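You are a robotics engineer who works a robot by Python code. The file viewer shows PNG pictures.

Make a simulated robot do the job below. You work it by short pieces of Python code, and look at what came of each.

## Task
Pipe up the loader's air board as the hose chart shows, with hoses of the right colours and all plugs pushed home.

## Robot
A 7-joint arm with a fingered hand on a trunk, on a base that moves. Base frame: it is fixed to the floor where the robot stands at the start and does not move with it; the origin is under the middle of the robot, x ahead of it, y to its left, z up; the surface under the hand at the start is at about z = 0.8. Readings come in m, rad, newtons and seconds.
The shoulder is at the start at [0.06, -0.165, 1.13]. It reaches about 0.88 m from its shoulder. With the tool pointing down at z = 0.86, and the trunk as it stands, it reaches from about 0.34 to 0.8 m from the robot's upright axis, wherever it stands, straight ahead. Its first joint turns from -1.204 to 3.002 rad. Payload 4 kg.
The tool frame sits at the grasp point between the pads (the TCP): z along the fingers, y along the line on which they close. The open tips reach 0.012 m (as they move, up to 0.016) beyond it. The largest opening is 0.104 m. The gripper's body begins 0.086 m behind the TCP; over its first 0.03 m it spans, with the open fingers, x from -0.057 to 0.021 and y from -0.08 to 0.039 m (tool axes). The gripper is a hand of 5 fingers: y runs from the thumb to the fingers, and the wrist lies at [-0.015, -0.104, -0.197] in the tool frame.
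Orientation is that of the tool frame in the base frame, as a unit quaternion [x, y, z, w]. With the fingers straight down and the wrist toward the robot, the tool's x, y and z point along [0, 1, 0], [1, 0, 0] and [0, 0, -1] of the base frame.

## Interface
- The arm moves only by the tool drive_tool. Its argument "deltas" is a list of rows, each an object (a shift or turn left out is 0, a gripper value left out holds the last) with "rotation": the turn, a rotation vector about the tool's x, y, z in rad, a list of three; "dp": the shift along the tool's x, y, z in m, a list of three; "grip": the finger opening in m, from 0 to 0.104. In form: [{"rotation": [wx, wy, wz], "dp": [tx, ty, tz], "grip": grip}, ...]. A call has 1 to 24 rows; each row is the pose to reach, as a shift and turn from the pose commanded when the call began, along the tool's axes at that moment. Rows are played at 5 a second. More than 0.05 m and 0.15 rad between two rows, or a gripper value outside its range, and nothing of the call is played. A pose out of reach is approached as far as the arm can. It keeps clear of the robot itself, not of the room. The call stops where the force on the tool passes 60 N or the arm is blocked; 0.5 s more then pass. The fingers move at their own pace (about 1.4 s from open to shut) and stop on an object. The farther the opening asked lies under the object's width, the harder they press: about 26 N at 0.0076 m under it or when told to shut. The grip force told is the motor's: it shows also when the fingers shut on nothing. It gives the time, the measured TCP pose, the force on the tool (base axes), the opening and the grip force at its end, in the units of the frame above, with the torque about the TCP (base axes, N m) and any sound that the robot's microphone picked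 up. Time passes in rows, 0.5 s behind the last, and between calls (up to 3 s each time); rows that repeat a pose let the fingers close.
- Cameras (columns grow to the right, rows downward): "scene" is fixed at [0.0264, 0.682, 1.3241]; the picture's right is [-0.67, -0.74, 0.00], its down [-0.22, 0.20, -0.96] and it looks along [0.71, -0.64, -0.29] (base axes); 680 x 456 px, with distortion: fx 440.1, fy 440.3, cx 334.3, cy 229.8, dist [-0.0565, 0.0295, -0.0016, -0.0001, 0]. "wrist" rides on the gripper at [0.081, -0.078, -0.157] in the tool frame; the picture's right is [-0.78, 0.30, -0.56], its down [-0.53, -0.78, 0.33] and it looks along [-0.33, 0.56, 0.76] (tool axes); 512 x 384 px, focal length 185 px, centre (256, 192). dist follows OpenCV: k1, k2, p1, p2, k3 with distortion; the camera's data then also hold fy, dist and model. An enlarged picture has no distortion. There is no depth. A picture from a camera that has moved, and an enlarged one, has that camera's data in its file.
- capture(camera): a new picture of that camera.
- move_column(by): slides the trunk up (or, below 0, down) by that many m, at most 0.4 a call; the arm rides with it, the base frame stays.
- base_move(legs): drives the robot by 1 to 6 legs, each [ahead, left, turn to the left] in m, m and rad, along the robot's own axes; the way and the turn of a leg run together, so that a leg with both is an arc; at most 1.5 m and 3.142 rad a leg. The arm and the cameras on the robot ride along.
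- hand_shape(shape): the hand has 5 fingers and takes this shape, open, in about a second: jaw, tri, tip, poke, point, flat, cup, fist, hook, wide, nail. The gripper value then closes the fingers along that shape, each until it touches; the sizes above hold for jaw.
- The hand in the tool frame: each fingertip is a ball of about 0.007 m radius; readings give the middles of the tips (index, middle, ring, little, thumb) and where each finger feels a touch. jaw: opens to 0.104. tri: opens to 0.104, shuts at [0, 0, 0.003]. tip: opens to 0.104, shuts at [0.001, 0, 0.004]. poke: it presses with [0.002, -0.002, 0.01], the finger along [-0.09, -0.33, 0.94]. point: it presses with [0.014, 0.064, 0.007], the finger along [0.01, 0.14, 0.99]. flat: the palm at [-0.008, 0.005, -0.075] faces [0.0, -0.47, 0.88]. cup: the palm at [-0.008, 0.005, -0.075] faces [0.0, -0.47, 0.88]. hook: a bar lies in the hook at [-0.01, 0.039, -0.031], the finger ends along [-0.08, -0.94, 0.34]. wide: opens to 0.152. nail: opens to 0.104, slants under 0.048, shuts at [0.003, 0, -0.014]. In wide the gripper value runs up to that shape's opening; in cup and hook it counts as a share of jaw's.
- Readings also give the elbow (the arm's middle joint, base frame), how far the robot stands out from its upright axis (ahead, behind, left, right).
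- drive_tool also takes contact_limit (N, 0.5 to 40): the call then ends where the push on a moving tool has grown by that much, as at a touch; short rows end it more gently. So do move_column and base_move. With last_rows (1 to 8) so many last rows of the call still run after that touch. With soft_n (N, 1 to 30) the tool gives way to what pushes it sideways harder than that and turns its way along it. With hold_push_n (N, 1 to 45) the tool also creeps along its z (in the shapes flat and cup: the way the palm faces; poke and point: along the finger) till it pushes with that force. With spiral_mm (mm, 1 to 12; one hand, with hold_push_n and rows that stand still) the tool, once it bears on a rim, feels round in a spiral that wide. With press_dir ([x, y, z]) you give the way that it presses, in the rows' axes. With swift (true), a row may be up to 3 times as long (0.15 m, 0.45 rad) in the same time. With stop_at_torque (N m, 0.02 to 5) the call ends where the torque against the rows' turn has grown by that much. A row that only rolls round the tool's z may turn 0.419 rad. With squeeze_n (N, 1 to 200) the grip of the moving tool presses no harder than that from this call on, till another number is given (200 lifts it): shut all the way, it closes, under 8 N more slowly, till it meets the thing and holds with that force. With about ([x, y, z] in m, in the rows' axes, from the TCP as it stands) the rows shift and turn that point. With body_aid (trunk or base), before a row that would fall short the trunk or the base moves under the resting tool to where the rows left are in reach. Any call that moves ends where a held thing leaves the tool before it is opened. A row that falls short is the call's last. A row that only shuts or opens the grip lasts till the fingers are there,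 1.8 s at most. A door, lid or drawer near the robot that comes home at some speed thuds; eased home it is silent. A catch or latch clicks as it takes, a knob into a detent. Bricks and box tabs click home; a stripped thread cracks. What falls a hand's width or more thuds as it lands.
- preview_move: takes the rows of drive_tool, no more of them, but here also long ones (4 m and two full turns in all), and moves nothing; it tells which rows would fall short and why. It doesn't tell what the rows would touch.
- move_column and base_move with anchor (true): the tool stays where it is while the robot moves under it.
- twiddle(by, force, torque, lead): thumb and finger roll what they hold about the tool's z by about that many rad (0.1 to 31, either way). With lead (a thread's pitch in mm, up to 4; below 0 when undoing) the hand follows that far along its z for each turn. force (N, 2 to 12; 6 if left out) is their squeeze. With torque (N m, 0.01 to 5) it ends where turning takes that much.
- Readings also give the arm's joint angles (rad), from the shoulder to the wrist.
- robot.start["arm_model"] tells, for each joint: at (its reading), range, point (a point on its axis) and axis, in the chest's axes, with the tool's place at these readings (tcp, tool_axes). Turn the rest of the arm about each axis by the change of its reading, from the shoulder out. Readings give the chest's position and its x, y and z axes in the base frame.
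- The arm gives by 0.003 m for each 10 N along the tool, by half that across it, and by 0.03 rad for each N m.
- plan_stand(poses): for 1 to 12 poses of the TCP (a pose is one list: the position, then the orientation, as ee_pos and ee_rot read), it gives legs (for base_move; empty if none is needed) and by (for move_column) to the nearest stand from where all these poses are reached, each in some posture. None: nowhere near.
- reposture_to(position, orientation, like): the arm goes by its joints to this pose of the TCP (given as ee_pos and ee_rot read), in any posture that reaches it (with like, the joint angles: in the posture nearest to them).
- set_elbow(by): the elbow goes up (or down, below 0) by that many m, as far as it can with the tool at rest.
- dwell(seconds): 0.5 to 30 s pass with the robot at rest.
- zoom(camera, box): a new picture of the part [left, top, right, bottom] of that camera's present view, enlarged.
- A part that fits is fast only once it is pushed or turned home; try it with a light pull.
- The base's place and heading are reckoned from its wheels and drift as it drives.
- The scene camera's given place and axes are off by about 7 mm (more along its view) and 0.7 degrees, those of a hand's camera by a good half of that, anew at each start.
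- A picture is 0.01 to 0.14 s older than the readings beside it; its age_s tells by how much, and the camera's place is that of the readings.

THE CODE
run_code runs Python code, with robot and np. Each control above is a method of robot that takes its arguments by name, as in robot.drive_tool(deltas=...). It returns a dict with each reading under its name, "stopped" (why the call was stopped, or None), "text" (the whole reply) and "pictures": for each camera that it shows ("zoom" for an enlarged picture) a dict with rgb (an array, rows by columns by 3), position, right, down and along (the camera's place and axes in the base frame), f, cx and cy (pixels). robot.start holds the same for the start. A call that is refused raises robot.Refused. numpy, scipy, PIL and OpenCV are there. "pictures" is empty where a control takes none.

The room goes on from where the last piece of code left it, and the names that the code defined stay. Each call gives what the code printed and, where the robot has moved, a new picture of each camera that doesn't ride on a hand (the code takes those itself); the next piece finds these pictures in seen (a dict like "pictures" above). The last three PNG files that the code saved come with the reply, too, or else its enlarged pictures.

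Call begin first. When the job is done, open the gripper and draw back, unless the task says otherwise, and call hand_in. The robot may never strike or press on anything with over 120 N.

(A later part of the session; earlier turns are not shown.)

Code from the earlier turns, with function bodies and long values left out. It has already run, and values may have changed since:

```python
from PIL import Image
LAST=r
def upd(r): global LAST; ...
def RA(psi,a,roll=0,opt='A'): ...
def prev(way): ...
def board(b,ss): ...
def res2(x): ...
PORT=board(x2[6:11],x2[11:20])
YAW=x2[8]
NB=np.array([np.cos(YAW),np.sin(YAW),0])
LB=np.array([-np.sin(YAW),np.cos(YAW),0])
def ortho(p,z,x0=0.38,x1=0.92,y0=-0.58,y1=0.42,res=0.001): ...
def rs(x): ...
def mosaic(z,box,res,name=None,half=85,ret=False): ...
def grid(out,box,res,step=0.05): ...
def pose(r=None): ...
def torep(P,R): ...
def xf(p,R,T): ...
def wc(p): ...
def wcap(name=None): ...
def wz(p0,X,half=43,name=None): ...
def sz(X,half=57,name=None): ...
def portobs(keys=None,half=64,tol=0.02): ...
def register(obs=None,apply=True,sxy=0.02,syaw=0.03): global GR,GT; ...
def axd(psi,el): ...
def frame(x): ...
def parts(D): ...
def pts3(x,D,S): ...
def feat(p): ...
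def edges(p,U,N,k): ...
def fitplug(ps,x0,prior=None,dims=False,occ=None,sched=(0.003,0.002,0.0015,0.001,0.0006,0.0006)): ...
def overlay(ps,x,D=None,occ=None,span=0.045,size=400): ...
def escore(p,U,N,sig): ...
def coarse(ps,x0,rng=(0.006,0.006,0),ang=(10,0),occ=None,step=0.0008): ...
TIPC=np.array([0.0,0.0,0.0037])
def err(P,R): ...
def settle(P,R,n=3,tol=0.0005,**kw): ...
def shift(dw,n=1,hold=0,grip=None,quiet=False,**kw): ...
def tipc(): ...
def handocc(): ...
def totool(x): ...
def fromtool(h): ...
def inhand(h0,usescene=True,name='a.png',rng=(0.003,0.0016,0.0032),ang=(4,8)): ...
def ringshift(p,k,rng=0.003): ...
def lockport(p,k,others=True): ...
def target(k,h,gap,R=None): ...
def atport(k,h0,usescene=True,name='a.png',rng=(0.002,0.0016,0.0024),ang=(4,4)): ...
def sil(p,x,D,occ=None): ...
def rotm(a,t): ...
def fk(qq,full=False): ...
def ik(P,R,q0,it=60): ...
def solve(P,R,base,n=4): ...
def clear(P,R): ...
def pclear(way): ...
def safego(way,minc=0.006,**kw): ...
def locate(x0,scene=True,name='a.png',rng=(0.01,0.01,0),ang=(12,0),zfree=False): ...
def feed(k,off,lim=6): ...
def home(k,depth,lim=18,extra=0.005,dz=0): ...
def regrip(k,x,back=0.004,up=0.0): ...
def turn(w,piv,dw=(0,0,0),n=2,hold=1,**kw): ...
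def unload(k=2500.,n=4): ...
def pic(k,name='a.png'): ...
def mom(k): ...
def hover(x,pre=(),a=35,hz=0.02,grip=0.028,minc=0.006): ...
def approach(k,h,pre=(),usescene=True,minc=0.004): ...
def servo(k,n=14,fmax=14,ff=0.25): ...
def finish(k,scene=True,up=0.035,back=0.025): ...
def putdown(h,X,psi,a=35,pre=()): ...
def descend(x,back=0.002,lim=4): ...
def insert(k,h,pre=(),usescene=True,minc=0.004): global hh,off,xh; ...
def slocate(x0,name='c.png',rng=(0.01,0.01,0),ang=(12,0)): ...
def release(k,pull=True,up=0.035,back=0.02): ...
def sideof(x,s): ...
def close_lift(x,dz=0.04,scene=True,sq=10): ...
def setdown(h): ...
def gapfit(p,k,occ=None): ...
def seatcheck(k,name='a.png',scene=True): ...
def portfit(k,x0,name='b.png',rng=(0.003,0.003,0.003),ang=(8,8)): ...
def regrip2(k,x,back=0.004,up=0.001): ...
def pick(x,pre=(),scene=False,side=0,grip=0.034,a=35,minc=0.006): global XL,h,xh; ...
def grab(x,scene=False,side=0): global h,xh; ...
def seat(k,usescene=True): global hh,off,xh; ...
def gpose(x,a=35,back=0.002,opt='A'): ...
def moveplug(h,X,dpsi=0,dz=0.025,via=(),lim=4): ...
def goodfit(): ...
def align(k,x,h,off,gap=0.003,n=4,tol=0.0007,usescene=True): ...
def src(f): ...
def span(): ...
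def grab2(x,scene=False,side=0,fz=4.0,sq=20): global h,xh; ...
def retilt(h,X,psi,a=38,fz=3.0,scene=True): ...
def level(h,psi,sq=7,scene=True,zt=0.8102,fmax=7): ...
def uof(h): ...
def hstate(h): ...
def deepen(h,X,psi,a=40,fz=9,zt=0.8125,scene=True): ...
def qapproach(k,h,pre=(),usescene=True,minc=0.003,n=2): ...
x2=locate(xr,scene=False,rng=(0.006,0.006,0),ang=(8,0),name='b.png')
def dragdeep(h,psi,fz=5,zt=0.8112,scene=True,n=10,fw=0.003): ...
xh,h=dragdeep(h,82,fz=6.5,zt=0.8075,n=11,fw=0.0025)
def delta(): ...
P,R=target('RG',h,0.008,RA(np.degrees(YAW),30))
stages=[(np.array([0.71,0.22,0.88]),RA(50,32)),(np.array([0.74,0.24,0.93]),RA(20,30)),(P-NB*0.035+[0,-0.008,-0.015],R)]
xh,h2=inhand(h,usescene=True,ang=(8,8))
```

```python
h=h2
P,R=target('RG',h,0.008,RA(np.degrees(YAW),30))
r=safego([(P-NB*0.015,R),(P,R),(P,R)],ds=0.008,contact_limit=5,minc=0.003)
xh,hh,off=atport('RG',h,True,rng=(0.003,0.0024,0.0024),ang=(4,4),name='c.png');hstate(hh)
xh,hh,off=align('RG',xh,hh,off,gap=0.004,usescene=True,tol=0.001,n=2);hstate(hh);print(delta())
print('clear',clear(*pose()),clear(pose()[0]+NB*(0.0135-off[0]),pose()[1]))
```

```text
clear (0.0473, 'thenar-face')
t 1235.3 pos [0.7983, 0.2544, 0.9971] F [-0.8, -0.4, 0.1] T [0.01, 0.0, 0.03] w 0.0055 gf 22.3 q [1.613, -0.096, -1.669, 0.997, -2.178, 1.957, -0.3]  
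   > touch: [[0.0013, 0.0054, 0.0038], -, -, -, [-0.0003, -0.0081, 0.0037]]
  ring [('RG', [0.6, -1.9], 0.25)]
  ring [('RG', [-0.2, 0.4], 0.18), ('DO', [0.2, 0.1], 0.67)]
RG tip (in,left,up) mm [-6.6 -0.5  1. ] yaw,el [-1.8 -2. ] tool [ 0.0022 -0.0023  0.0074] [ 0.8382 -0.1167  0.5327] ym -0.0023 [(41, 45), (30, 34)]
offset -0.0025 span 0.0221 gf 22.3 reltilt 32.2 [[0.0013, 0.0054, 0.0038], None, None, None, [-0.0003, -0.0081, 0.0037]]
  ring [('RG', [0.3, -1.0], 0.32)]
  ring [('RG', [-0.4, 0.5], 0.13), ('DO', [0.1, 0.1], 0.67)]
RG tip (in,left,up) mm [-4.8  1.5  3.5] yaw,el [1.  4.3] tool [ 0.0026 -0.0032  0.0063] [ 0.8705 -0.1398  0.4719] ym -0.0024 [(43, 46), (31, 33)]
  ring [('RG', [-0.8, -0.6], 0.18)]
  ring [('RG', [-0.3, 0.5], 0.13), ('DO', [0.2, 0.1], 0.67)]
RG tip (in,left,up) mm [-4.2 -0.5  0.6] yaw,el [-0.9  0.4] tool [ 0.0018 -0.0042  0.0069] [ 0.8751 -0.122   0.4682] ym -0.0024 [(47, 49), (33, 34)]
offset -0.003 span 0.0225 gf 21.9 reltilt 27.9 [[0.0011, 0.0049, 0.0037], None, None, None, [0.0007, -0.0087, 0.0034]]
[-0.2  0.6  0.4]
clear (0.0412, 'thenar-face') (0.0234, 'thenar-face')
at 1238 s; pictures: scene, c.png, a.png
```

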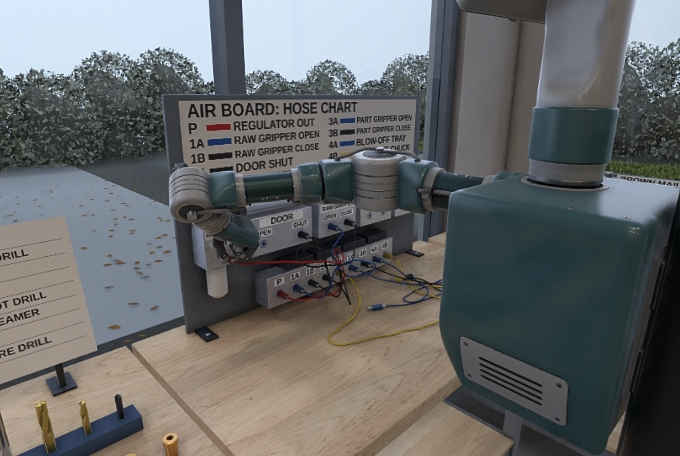

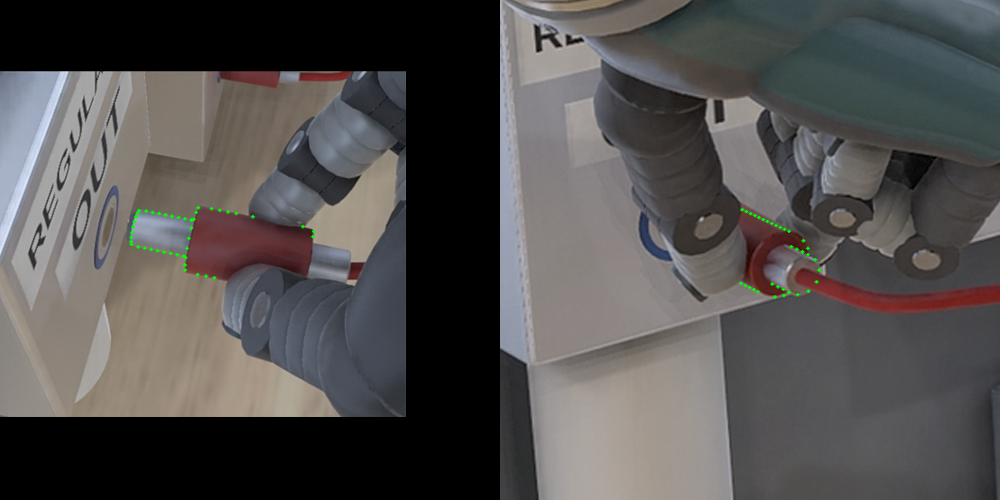

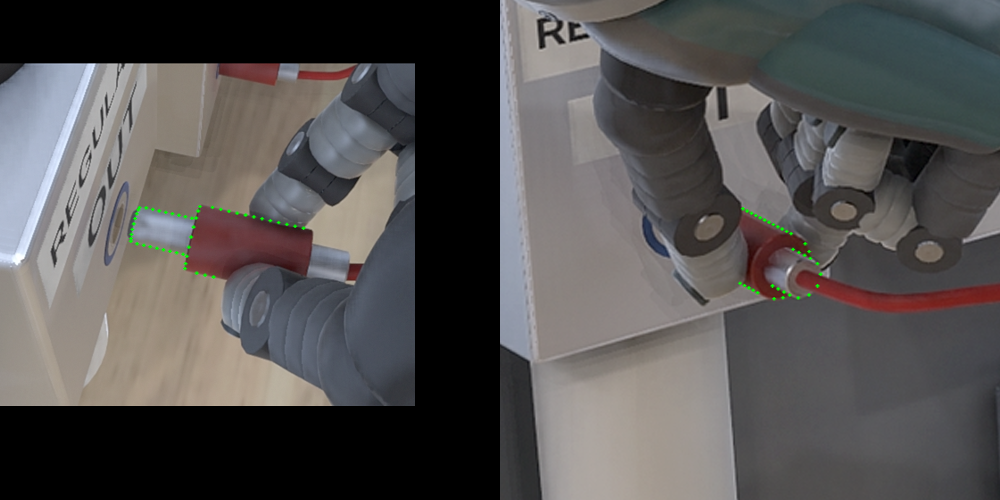

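```python
feed('RG',off,lim=5)
xh,hh,off=atport('RG',hh,True,rng=(0.003,0.0016,0.0016),ang=(0,0),name='b.png');hstate(hh)
```

```text
t 1240.2 pos [0.81, 0.254, 0.9922] F [-3.2, -0.7, 0.5] T [0.03, 0.0, 0.01] w 0.0055 gf 21.6 q [1.613, -0.127, -1.677, 0.897, -2.168, 1.92, -0.379] STOP stopped in row 11: the force on the tool changed by as much as was asked; the commanded pose now lies on the row's line, as far along as the tool got
   > touch: [[0.0005, 0.006, 0.004], -, -, -, [-0.0002, -0.0083, 0.0029]]
   > stopped in row 11: the force on the tool changed by as much as was asked; the commanded pose now lies on the row's line, as far along as the tool got
tip depth by arm 4.6
  ring [('RG', [0.5, -1.5], 0.1)]
  ring [('DO', [0.1, 0.1], 0.69)]
RG tip (in,left,up) mm [3.8 0.2 0. ] yaw,el [-0.7  0.7] tool [ 0.0026 -0.003   0.0043] [ 0.878  -0.1251  0.462 ] ym -0.0025 [(33, 35), (31, 34)]
offset -0.0003 span 0.0223 gf 21.6 reltilt 27.5 [[0.0005, 0.006, 0.004], None, None, None, [-0.0002, -0.0083, 0.0029]]
at 1240 s; pictures: scene, b.png
```

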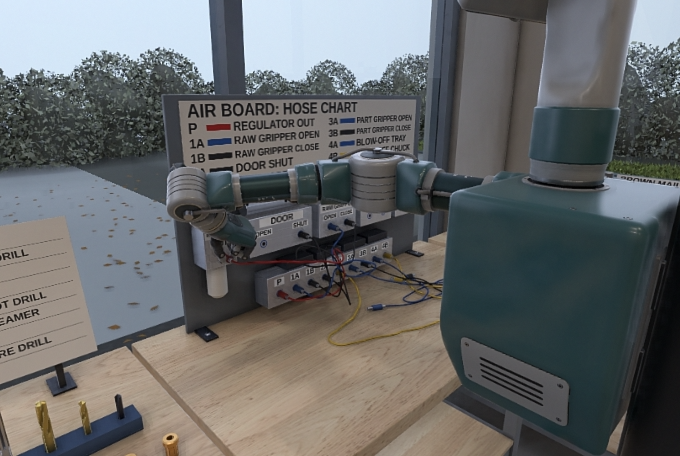

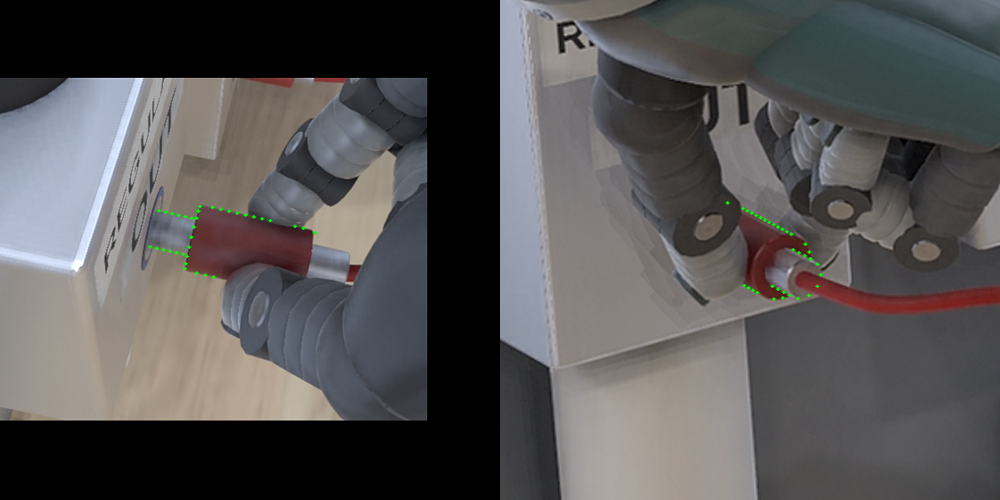

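```python
upd(robot.drive_tool(deltas=[{'grip':0.0}]*1,squeeze_n=200))
sn=servo('RG'); pic('RG');print(sn)
```

```text
0 F [-3.6 -1.2 -0.1] m [-0.01 -0.05  0.03] d [ 0.7 -0.   3.1] gf 26.2 tips [  1   9   4  -1 -12   3]  
1 F [-3.4 -0.6  0.2] m [ 0.   -0.03  0.02] d [ 2.4  1.  -0.4] gf 25.8 tips [  1   9   4  -1 -12   3]  
2 F [-5.7 -0.8  0.2] m [ 0.01 -0.   -0.02] d [3.7 0.4 0.7] gf 25.9 tips [  1   9   4  -1 -12   3]  
3 F [-8.8 -2.   1.2] m [-0.01  0.03 -0.04] d [5.4 0.2 1.3] gf 25.8 tips [  1   9   4   0 -12   2]  
4 F [-11.6  -2.9   1.5] m [0.02 0.03 0.01] d [5.7 1.2 0.5] gf 25.9 tips [  1  10   4  -2 -13   2]  
5 F [-11.3  -4.7   1.2] m [-0.03  0.01  0.03] d [8.  1.1 1.9] gf 25.7 tips [  1  10   5  -1 -12   2] snap 
True
at 1245 s; pictures: scene, a.png
```

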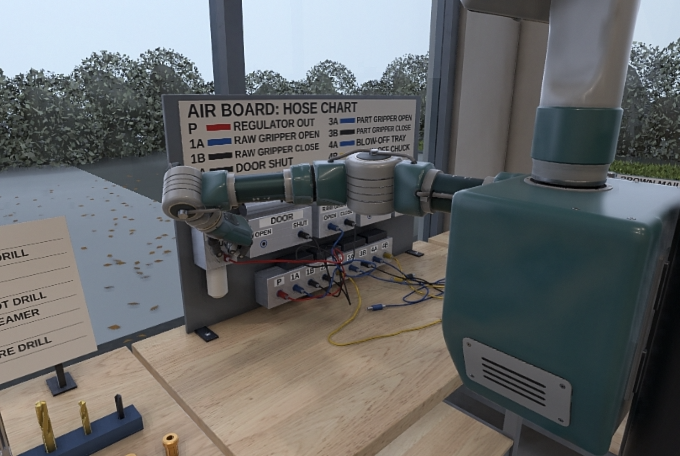

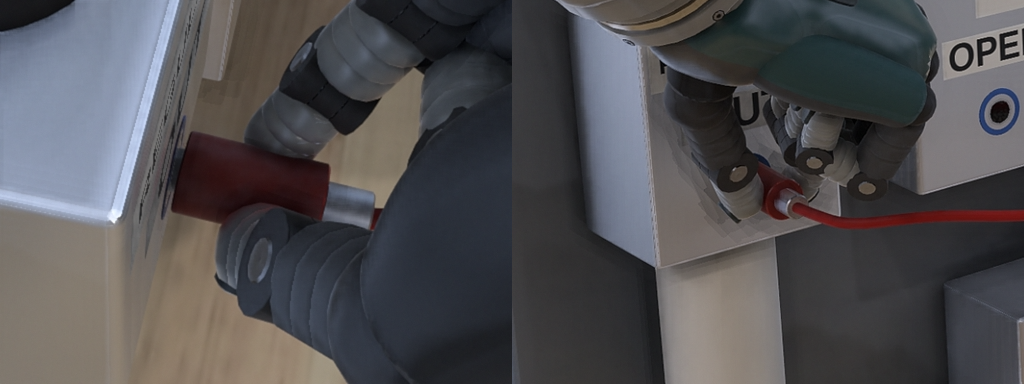

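```python
r=shift(NB*0.0015+LB*0.001,n=1,hold=2,quiet=True);print(r['mean force'],r.get('heard'))
finish('RG',scene=True)
p=sz(PORT['RG']-NB*0.015,40,name='a.png')
```

```text
[-11.74, -4.62, 0.69] None
final push [-13.8, -5.2, 0.8]
unloaded [-0.83, -1.73, 0.19]
pull N 2.8 moved mm -0.5
t 1255.0 pos [0.7911, 0.2549, 1.0282] F [0.0, -0.2, 0.0] T [0.01, 0.02, 0.0] w 0.0255 gf 0.0 q [1.672, -0.087, -1.644, 1.016, -2.124, 2.004, -0.342]  
RG wrist gap mm 0.2 score 0.93 ring 0.21
RG scene gap mm -0.2 score 0.94 ring 0.35
at 1255 s; pictures: scene, c.png, a.png
```

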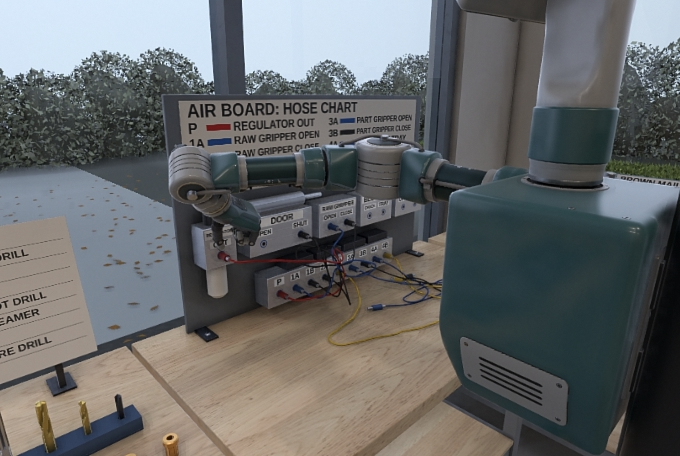

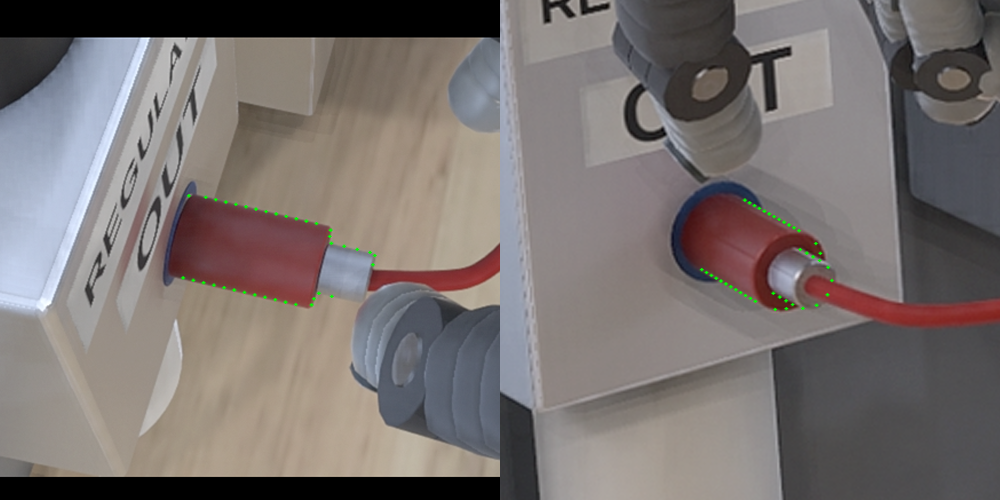

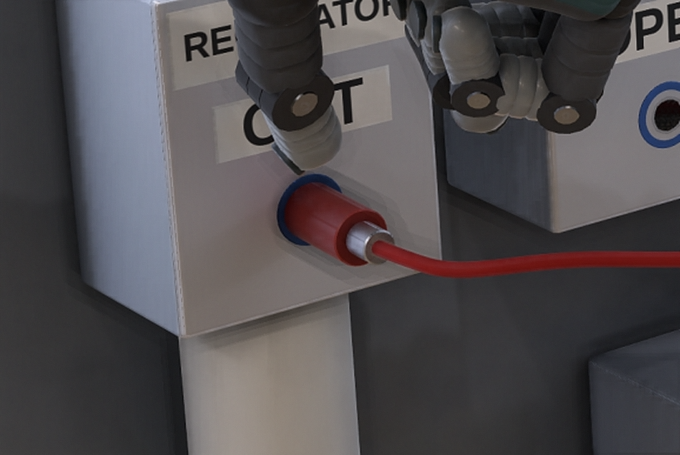

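```python
r=safego([(np.array([0.72,0.24,1.06]),RA(0,28)),(np.array([0.58,0.02,1.05]),RA(-20,15)),(np.array([0.53,-0.14,0.93]),RA(-90,3))],grip=0.034)
upd(robot.dwell(seconds=0.5))
p0=wcap();Image.fromarray(p0['rgb']).resize((1024,768)).save('a.png')
x=locate(np.r_[0.532,-0.168,0.807,np.radians(-106),0],scene=False,rng=(0.012,0.012,0),ang=(16,0),name='b.png')
```

```text
clear (0.0794, 'pip-face')
t 1260.6 pos [0.5267, -0.1445, 0.9335] F [0.7, 0.5, -0.4] T [0.04, -0.02, 0.03] w 0.0298 gf 0.1 q [2.065, 1.061, -2.347, 1.689, -1.107, 1.813, 0.504]  
plug [ 0.5347 -0.1639  0.8067] [-107.1576   -0.8889] [(75, 77)]
at 1261 s; pictures: scene, a.png, b.png
```

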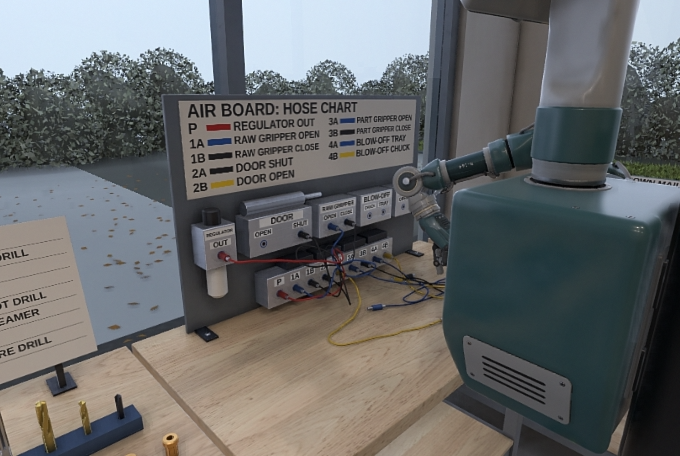

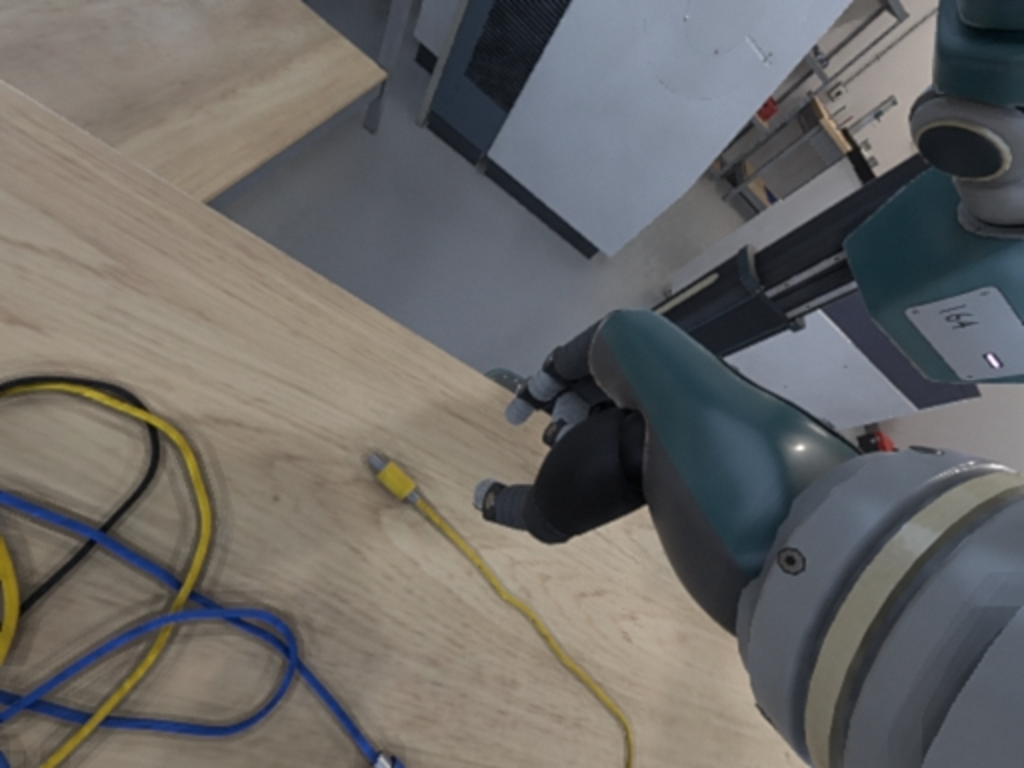

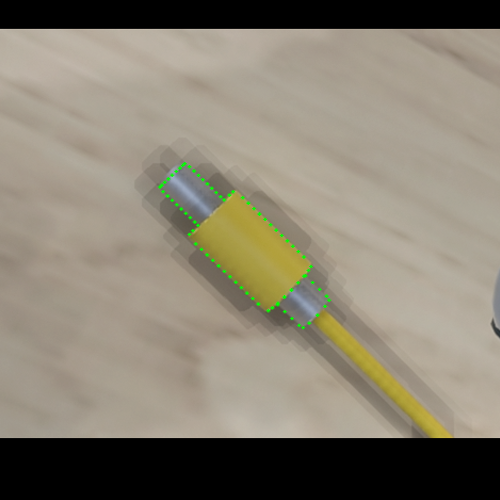

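```python
def upick(x,pre=(),scene=False,side=0,grip=0.034,opt='A',a=0,minc=0.006):
    global x2
    P,R=gpose(x,a,opt=opt)
    r=safego(list(pre)+[(P+[0,0,0.06],R),(P+[0,0,0.02],R)],grip=grip,minc=minc)
    if r is None or r['stopped']: return False
    upd(robot.dwell(seconds=0.5))
    x2=locate(x,scene=False,rng=(0.006,0.006,0),ang=(8,0),name='b.png')
    if fitplug.q[0][0]<0.75*fitplug.q[0][1] or abs(x2[3]-x[3])>0.15: print('check fit');return False
    ok=grab(x2,scene=scene,side=side)
    if ok: hstate(h);print(delta())
    return ok
ok=upick(x)
if ok and LAST['grip_force']>15:
    r=safego([(np.array([0.53,-0.08,0.86]),RA(-60,5)),(np.array([0.56,0.08,0.87]),RA(0,10)),(np.array([0.61,0.20,0.85]),RA(55,25))],ds=0.015,dr=0.1)
    xh,h=inhand(h,usescene=True,ang=(8,8));hstate(h)
```

```text
clear (0.0544, 'pip-table')
t 1262.6 pos [0.5341, -0.1679, 0.8296] F [0.6, -0.2, -0.1] T [0.02, 0.0, 0.04] w 0.0298 gf 0.1 q [1.761, 1.105, -2.231, 1.484, -1.08, 1.635, 0.539]  
plug [ 0.5339 -0.1629  0.8067] [-106.509     1.0631] [(65, 67)]
tip-target along,left,up [-1.5 -0.2  2. ] [0.15, -0.23, 3.08] 0.0352 [None, None, None, None, [0.0035, -0.0299, 0.012]]
t 1267.6 pos [0.532, -0.1635, 0.8118] F [-1.21, 0.2, 4.13] T [0.0, 0.08, -0.02] w 0.0089 gf 9.9 q [1.731, 1.105, -2.206, 1.487, -1.087, 1.63, 0.546]  
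   > touch: [[0.0009, 0.0096, 0.007], -, -, -, [-0.0004, -0.0046, 0.0033]]
t 1270.1 pos [0.5319, -0.1634, 0.8513] F [-0.2, 0.4, 0.1] T [0.01, 0.01, 0.0] w 0.0089 gf 10.2 q [1.806, 1.145, -2.178, 1.534, -1.089, 1.716, 0.585]  
   > touch: [[0.0013, 0.0082, 0.0036], -, -, -, [0.0, -0.0047, 0.0028]]
[ 0.0011  0.013   0.0036  0.0006 -0.0109  0.0032] span 0.023908575867248972
plug [ 0.5309 -0.1616  0.8456] [-105.3021    2.2942] tool [0.0034 0.0023 0.0057] [ 0.9986 -0.0325 -0.0407] ym 0.001 [(43, 46)]
gf 20.3 u -0.002702867814499054
offset -0.0021 span 0.0218 gf 20.3 reltilt -2.3 [[0.0003, 0.0078, 0.004], None, None, None, [0.0012, -0.0048, 0.0025]]
[-0.4  0.1 -0.4]
clear (0.0612, 'pip4-table')
t 1277.7 pos [0.6083, 0.1959, 0.8512] F [-0.6, 0.2, 0.0] T [-0.01, -0.02, -0.01] w 0.0085 gf 20.0 q [1.805, 0.435, -2.269, 2.234, -2.524, 1.339, -0.288]  
   > touch: [[0.0008, 0.007, 0.0042], -, -, -, [0.0006, -0.0044, 0.0032]]
plug [0.6126 0.2041 0.8464] [56.5039 25.3324] tool [0.0021 0.0001 0.0062] [ 0.9998 -0.0157 -0.0087] ym 0.0014 [(42, 44), (47, 58)]
offset -0.0025 span 0.0218 gf 20.0 reltilt -0.5 [[0.0008, 0.007, 0.0042], None, None, None, [0.0006, -0.0044, 0.0032]]
at 1278 s; pictures: scene, b.png, a.png
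```

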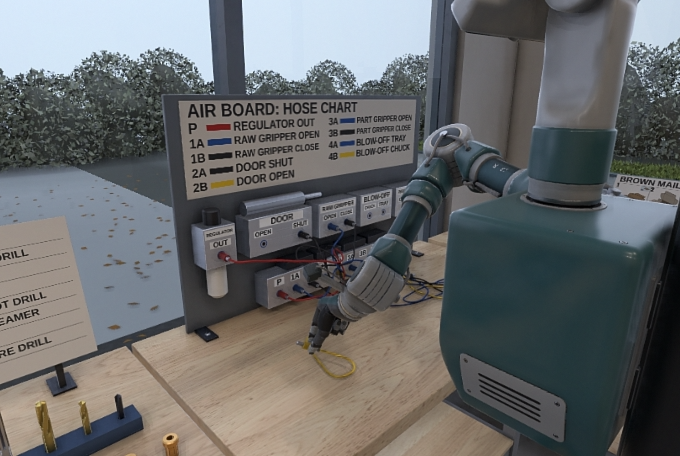

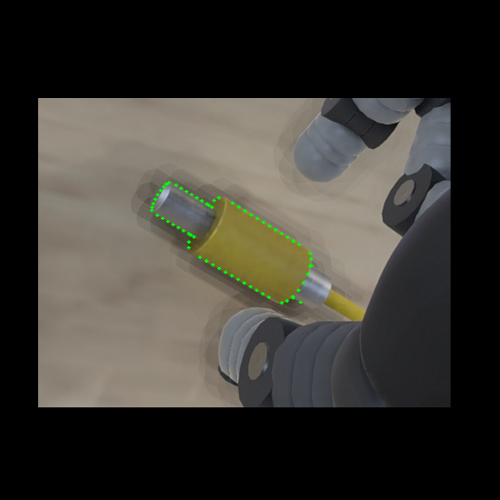

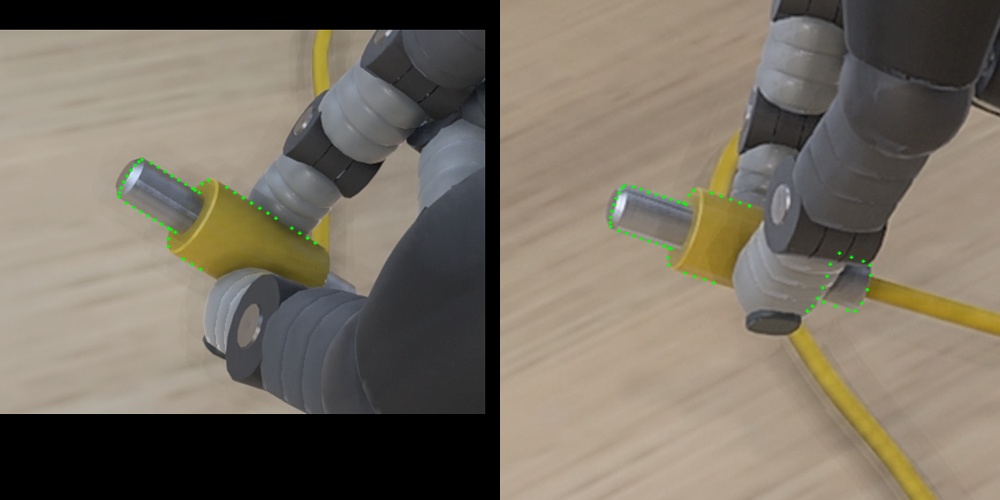

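```python
def firm(h,X,psi,a=45,roll=2,scene=True,rounds=3,want=27):
    global xh
    upd(robot.drive_tool(deltas=[{'grip':0.0}]*2,squeeze_n=16))
    for j in range(rounds):
        R=RA(psi,a+(2 if j else 0),roll+(2 if j else 0));P=np.r_[X[:2],0.832]-R@TIPC
        r=safego([(P,R)],minc=0.003,ds=0.015,dr=0.1,quiet=True)
        if r is None or r['stopped']: return None
        xh,h=dragdeep(h,psi,fz=6.5,zt=0.8075,n=13,fw=0.0025,scene=scene)
        if np.degrees(np.arcsin(h[1][2]))>=want or LAST['grip_force']<12: break
    upd(robot.drive_tool(deltas=[{'grip':0.0}]*2,squeeze_n=22));print('gf',LAST['grip_force'],delta())
    return h
h=firm(h,np.array([0.655,0.225]),55,rounds=2)
```

```text
NOT GOING (0.0254, 'pip4-table') would fall short: row 1 (row 1: joint 3, 5 at its end (1 is at the shoulder); short by 0.008 m and 0.052 rad; another posture of the arm reaches the last pose; with body_aid the robot looks for a place from which the rows are in reach)
at 1279 s; pictures: scene
```

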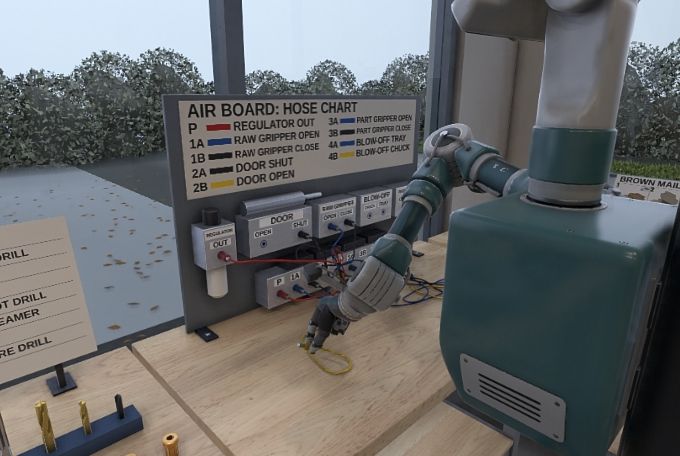

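```python
h=totool(xh);print(h)
for X in [(0.655,0.225),(0.68,0.22)]:
  for psi in [0,15,30,45,70,82]:
    R=RA(psi,47,4);P=np.r_[X,0.832]-R@TIPC
    print(X,psi,prev([(P,R),(P+[0,0,-0.024]+0.03*axd(np.radians(psi),0),R)])[:100])
```

```text
(array([0.0023, 0.0001, 0.0066]), array([ 0.9998, -0.0178, -0.0076]))
(0.655, 0.225) 0 every row is in reach
(0.655, 0.225) 15 every row is in reach
(0.655, 0.225) 30 every row is in reach
(0.655, 0.225) 45 every row is in reach
(0.655, 0.225) 70 would fall short: row 1, 2 (row 1: joint 5 at its end (1 is at the shoulder); short by 0.019 m and 0
(0.655, 0.225) 82 every row is in reach
(0.68, 0.22) 0 every row is in reach
(0.68, 0.22) 15 every row is in reach
(0.68, 0.22) 30 every row is in reach
(0.68, 0.22) 45 every row is in reach
(0.68, 0.22) 70 every row is in reach
(0.68, 0.22) 82 every row is in reach
at 1279 s; pictures: scene
```

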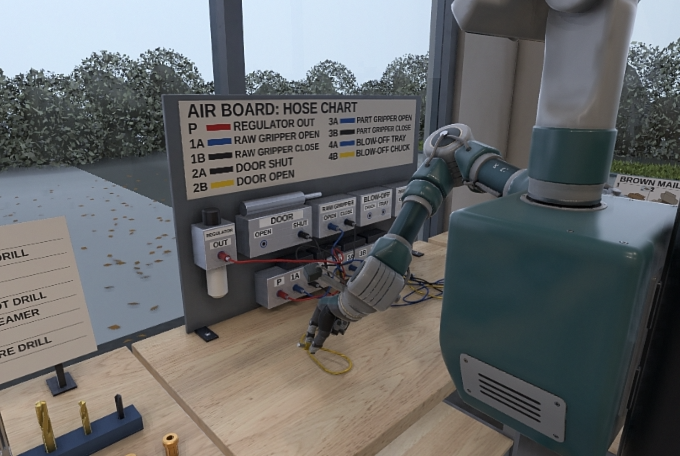

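```python
h2=firm(h,np.array([0.66,0.21]),30,rounds=2)
if h2 is not None: h=h2
```

```text
clear (0.0254, 'pip4-table')
0.817 [-0.3, 0.8, 0.1] 15.4 [[0.0034, 0.0084, 0.0042], None, None, None, [0.0025, -0.0063, 0.0033]] 0.0227
0.8169 [-0.6, -0.7, 1.2] 15.9 [[0.0035, 0.0085, 0.0039], None, None, None, [0.0035, -0.006, 0.0026]] 0.0227
0.8143 [0.8, 0.0, 1.2] 16.1 [[0.0034, 0.0083, 0.0036], None, None, None, [0.0029, -0.0058, 0.0042]] 0.0227
0.8138 [-0.4, -0.5, 0.0] 16.2 [[0.0025, 0.0083, 0.0033], None, None, None, [0.0066, -0.0052, 0.0032]] 0.022
0.8128 [-0.2, 0.7, 0.4] 16.6 [[0.0011, 0.0074, 0.0028], None, None, None, [0.004, -0.0068, 0.0031]] 0.0219
0.8121 [-1.4, 0.2, 0.6] 15.7 [[0.0004, 0.0075, 0.0025], None, None, None, [0.0028, -0.0072, 0.0028]] 0.023
0.8101 [-0.2, 0.9, 1.5] 16.1 [[-0.0002, 0.0072, 0.0033], None, None, None, [-0.0009, -0.0081, 0.0033]] 0.0213
0.8096 [-2.3, -1.0, 5.8] 16.1 [[0.0011, 0.0072, 0.0032], None, None, None, [-0.0027, -0.0085, 0.0055]] 0.022
0.8081 [-2.8, -0.6, 5.7] 16.0 [[0.001, 0.0077, 0.0034], None, None, None, [-0.0009, -0.0097, 0.0054]] 0.0216
0.8099 [-3.3, -2.3, 8.3] 16.1 [[0.0011, 0.0065, 0.0048], None, None, None, [-0.001, -0.0087, 0.0052]] 0.0215
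0.8078 [-3.0, -1.5, 10.2] 15.8 [[0.0, 0.0084, 0.0048], None, None, None, [-0.0015, -0.0094, 0.0053]] 0.0215
0.8086 [-4.1, -2.8, 10.8] 15.9 [[0.0004, 0.0078, 0.0048], None, None, None, [-0.0009, -0.0095, 0.006]] 0.0215
0.8083 [-3.2, -2.4, 11.8] 15.9 [[0.0004, 0.0071, 0.0051], None, None, None, [-0.0003, -0.0089, 0.0059]] 0.0215
plug [0.6939 0.2285 0.8324] [35.311  11.9171] tool [0.0027 0.0015 0.0085] [ 0.829  -0.103   0.5496] ym 0.0003 [(45, 46), (45, 55)]
offset -0.0033 span 0.0211 gf 16.1 reltilt 33.3 [[-0.0006, 0.0081, 0.0038], None, None, None, [-0.0002, -0.006, 0.0022]]
[ 0.0015  0.0108  0.0034 -0.0002 -0.0102  0.0029]
gf 22.1 [0.2 0.5 0.4]
at 1295 s; pictures: scene, a.png
```

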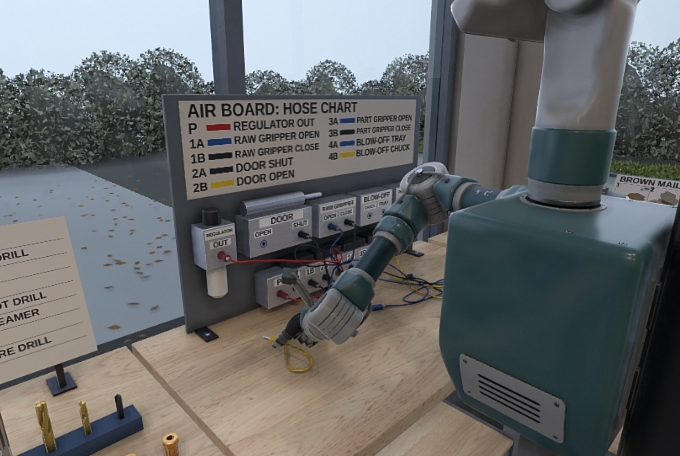

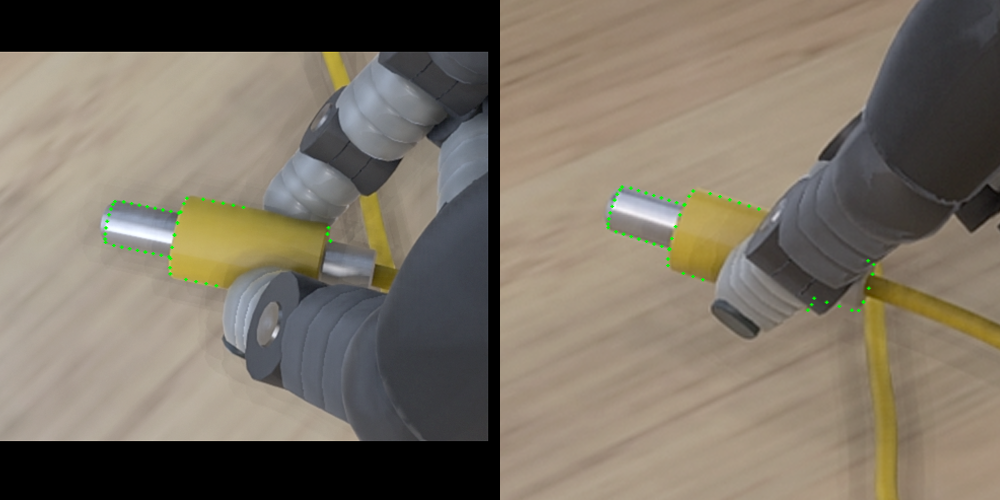

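```python
def toport(k,h,stages,usescene=True,n=2):
    for st in stages:
        r=safego([st,st],ds=0.015,dr=0.1,minc=0.003,quiet=True)
        if r is None: return None
        r=shift([0,0,0],n=1,hold=1,quiet=True)
        print(pose()[0],r['mean force'],'gf',r['grip_force'],'delta',delta(),round(span(),4))
        if r['stopped'] or r['grip_force']<18 or np.linalg.norm(r['mean force'])>2.5: print('HALT');return None
    P,R=target(k,h,0.008,RA(np.degrees(YAW),30))
    r=safego([(P-NB*0.012+[0,0,0.003],R),(P,R),(P,R)],ds=0.008,contact_limit=5,minc=0.003)
    if r is None or r['stopped']: return None
    xh,hh,off=atport(k,h,usescene,rng=(0.003,0.0024,0.0024),ang=(4,4),name='c.png');hstate(hh)
    xh,hh,off=align(k,xh,hh,off,gap=0.004,usescene=usescene,tol=0.001,n=n);hstate(hh);print(delta())
    print('clear',clear(*pose()),clear(pose()[0]+NB*(0.0135-off[0]),pose()[1]))
    return xh,hh,off
P,R=target('DO',h,0.008,RA(np.degrees(YAW),30))
res_=toport('DO',h,[(np.array([0.66,0.18,0.92]),RA(10,35)),(np.array([0.68,0.16,1.02]),R),(P-NB*0.035+[0,0,0.02],R)])
if res_: xh,hh,off=res_
```

```text
clear (0.0504, 'pip4-table')
[0.6584 0.1804 0.9188] [-0.16, 0.21, -0.06] gf 21.9 delta [ 0.6  0.8 -0.3] 0.0211
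clear (0.1463, 'pip4-table')
[0.6801 0.1603 1.0215] [-0.04, -0.18, -0.43] gf 22.0 delta [ 0.7  0.8 -0.2] 0.0211
clear (0.0874, 'pip-face')
[0.7647 0.1519 1.017 ] [0.25, -0.2, -0.31] gf 21.6 delta [ 0.6  0.6 -0. ] 0.0226
clear (0.0524, 'pip-face')
t 1304.9 pos [0.7991, 0.1461, 0.9938] F [0.2, -0.3, 0.1] T [0.03, -0.01, -0.05] w 0.0075 gf 21.7 q [1.944, 0.154, -2.122, 1.381, -1.812, 1.641, -0.145]  
   > touch: [[0.0011, 0.0078, 0.0041], -, -, -, [0.001, -0.0065, 0.0038]]
  ring [('DO', [0.4, -0.1], 0.41)]
  ring [('DO', [-0.2, 0.3], 0.37)]
DO tip (in,left,up) mm [-6.4 -1.5  1. ] yaw,el [-3.6 -0.4] tool [ 0.0051 -0.0004  0.0066] [ 0.8279 -0.0398  0.5595] ym 0.0011 [(44, 54), (23, 28)]
offset 0.0001 span 0.0218 gf 21.7 reltilt 34.0 [[0.0011, 0.0078, 0.0041], None, None, None, [0.001, -0.0065, 0.0038]]
  ring [('DO', [-0.6, -1.1], 0.42)]
  ring [('DO', [-0.3, -0.1], 0.28)]
DO tip (in,left,up) mm [-7.   6.8 -2.3] yaw,el [12.3 -2. ] tool [ 0.0026 -0.0009  0.0066] [ 0.7815 -0.2532  0.5703] ym 0.0013 [(43, 53), (41, 45)]
  ring [('DO', [0.4, -1.9], 0.36)]
  ring [('DO', [-0.3, 0.3], 0.37)]
DO tip (in,left,up) mm [-3.5 -3.5  1. ] yaw,el [-1.6  0.6] tool [ 0.0046 -0.0004  0.0062] [ 0.8167 -0.1348  0.561 ] ym 0.0012 [(47, 53), (24, 28)]
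offset 0.0002 span 0.0218 gf 22.0 reltilt 34.1 [[0.0007, 0.0082, 0.0044], None, None, None, [0.0, -0.0058, 0.0029]]
[0.6 0.1 0.6]
clear (0.0483, 'thenar-face') (0.0312, 'thenar-face')
at 1307 s; pictures: scene, c.png, a.png
```

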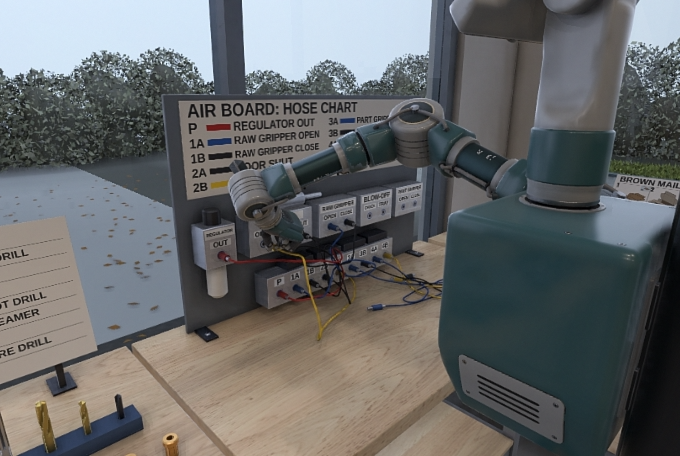

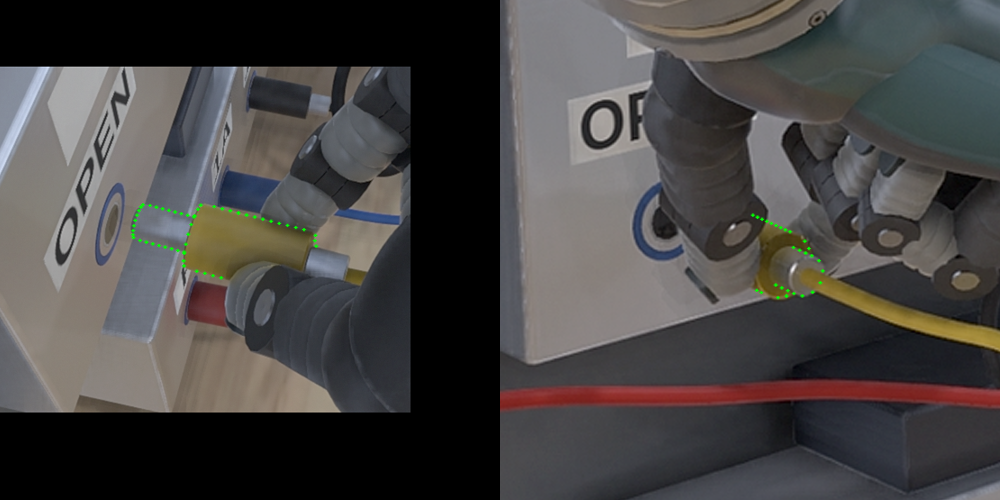

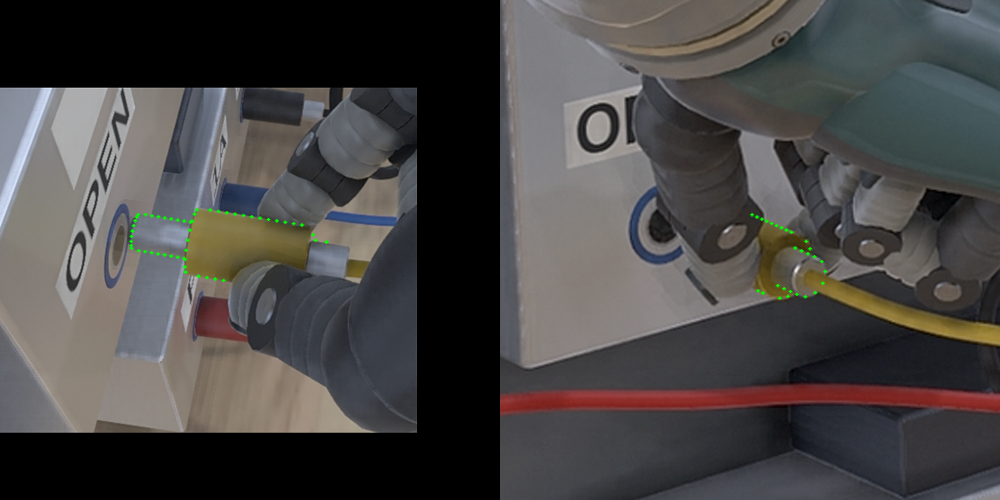

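```python
def nudge(k,hh,off,usescene=True,n=3,gap=0.003,tol=0.0009):
    for i in range(n):
        shift(NB*(-gap-off[0])*0.6-0.85*(LB*off[1]+np.array([0,0,off[2]])),n=1,hold=2,quiet=True,contact_limit=5)
        xh,hh,off=atport(k,hh,usescene)
        if np.hypot(off[1],off[2])<tol: break
    return xh,hh,off
xh,hh,off=nudge('DO',hh,off);hstate(hh)
```

```text
ring [('DO', [1.1, -0.7], 0.37)]
  ring [('DO', [-0.2, 0.4], 0.3)]
DO tip (in,left,up) mm [-3.  -0.3  2.1] yaw,el [-0.6  2.9] tool [ 0.0041 -0.0004  0.0065] [ 0.8364 -0.15    0.5272] ym 0.0012 [(43, 56), (27, 31)]
  ring [('DO', [-0.8, -2.0], 0.32)]
  ring [('DO', [-0.3, 0.3], 0.23)]
DO tip (in,left,up) mm [-2.4 -7.3  0.1] yaw,el [-14.3   1.7] tool [0.0058 0.0004 0.0057] [0.8305 0.0889 0.5498] ym 0.0004 [(40, 50), (30, 32)]
  ring [('DO', [0.0, -1.4], 0.34)]
no ring
DO tip (in,left,up) mm [-3.5 -0.4 -1. ] yaw,el [-13.8   1.2] tool [0.0054 0.0008 0.007 ] [0.8274 0.0791 0.556 ] ym 0.0007 [(45, 50), (30, 32)]
offset -0.0012 span 0.0218 gf 21.9 reltilt 33.8 [[0.0013, 0.0084, 0.0041], None, None, None, [0.0043, -0.0059, 0.0029]]
at 1310 s; pictures: scene, a.png
```

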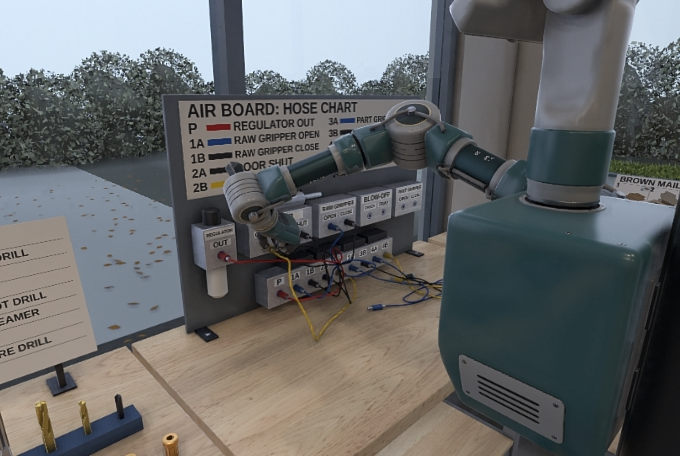

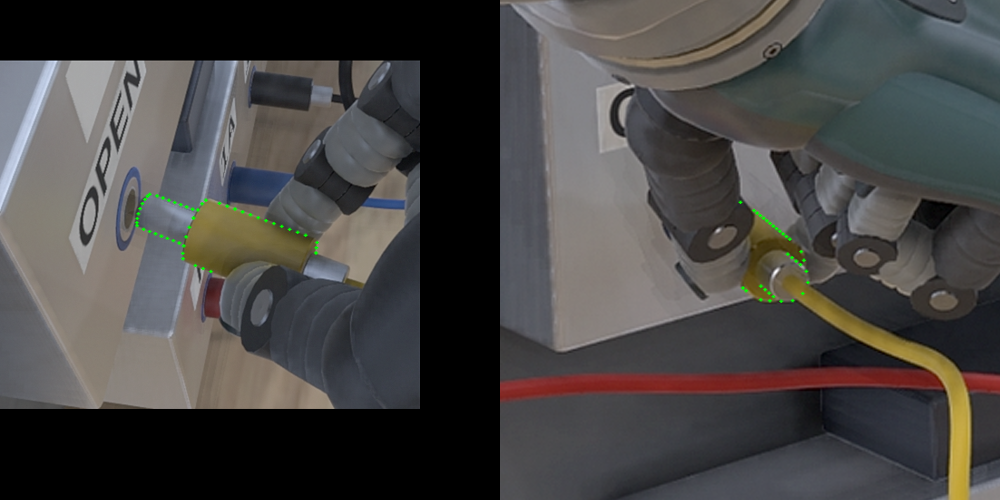

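```python
for i in range(4):
    upd(robot.dwell(seconds=0.5))
    xh,hh,off=atport('DO',hh,True,ang=(12,4))
    print(np.array(LAST['fingertips'])[[0,4]].ravel(),LAST['grip_force'],LAST.get('touch'))
```

```text
ring [('DO', [-0.0, -1.4], 0.35)]
no ring
DO tip (in,left,up) mm [-4.   1.3 -0.5] yaw,el [-11.6   1.2] tool [0.0051 0.0005 0.0067] [0.8295 0.0413 0.5569] ym 0.0006 [(48, 51), (30, 32)]
[ 0.0011  0.0118  0.0038  0.0026 -0.0106  0.0012] 22.0 [[0.0012, 0.0079, 0.0033], None, None, None, [0.0016, -0.006, 0.0032]]
  ring [('DO', [0.0, -1.4], 0.38)]
no ring
DO tip (in,left,up) mm [-4.8  7.4 -2. ] yaw,el [-0.8  0.7] tool [ 0.0031 -0.0006  0.0068] [ 0.8152 -0.1468  0.5602] ym 0.0009 [(43, 52), (26, 30)]
[ 0.0011  0.0118  0.0038  0.     -0.0099  0.0019] 21.6 [[0.0012, 0.0088, 0.0034], None, None, None, [0.0003, -0.0064, 0.0022]]
  ring [('DO', [0.1, -1.4], 0.38)]
no ring
DO tip (in,left,up) mm [-4.8  7.7 -2.4] yaw,el [-0.3  0.3] tool [ 0.003  -0.0006  0.0069] [ 0.8105 -0.1552  0.5648] ym 0.001 [(45, 53), (28, 32)]
[ 0.0011  0.0118  0.0038 -0.0011 -0.0098  0.002 ] 21.6 [[-0.0003, 0.0086, 0.0036], None, None, None, [-0.0012, -0.0058, 0.003]]
  ring [('DO', [0.1, -1.4], 0.37)]
no ring
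DO tip (in,left,up) mm [-4.7  7.7 -2.4] yaw,el [-0.7  0.3] tool [ 0.0031 -0.0008  0.0069] [ 0.8116 -0.1477  0.5652] ym 0.001 [(41, 52), (28, 32)]
[ 0.0011  0.0118  0.0038 -0.0009 -0.0097  0.0028] 21.8 [[0.0003, 0.008, 0.0037], None, None, None, [-0.0016, -0.0068, 0.0027]]
at 1313 s; pictures: scene, a.png
```

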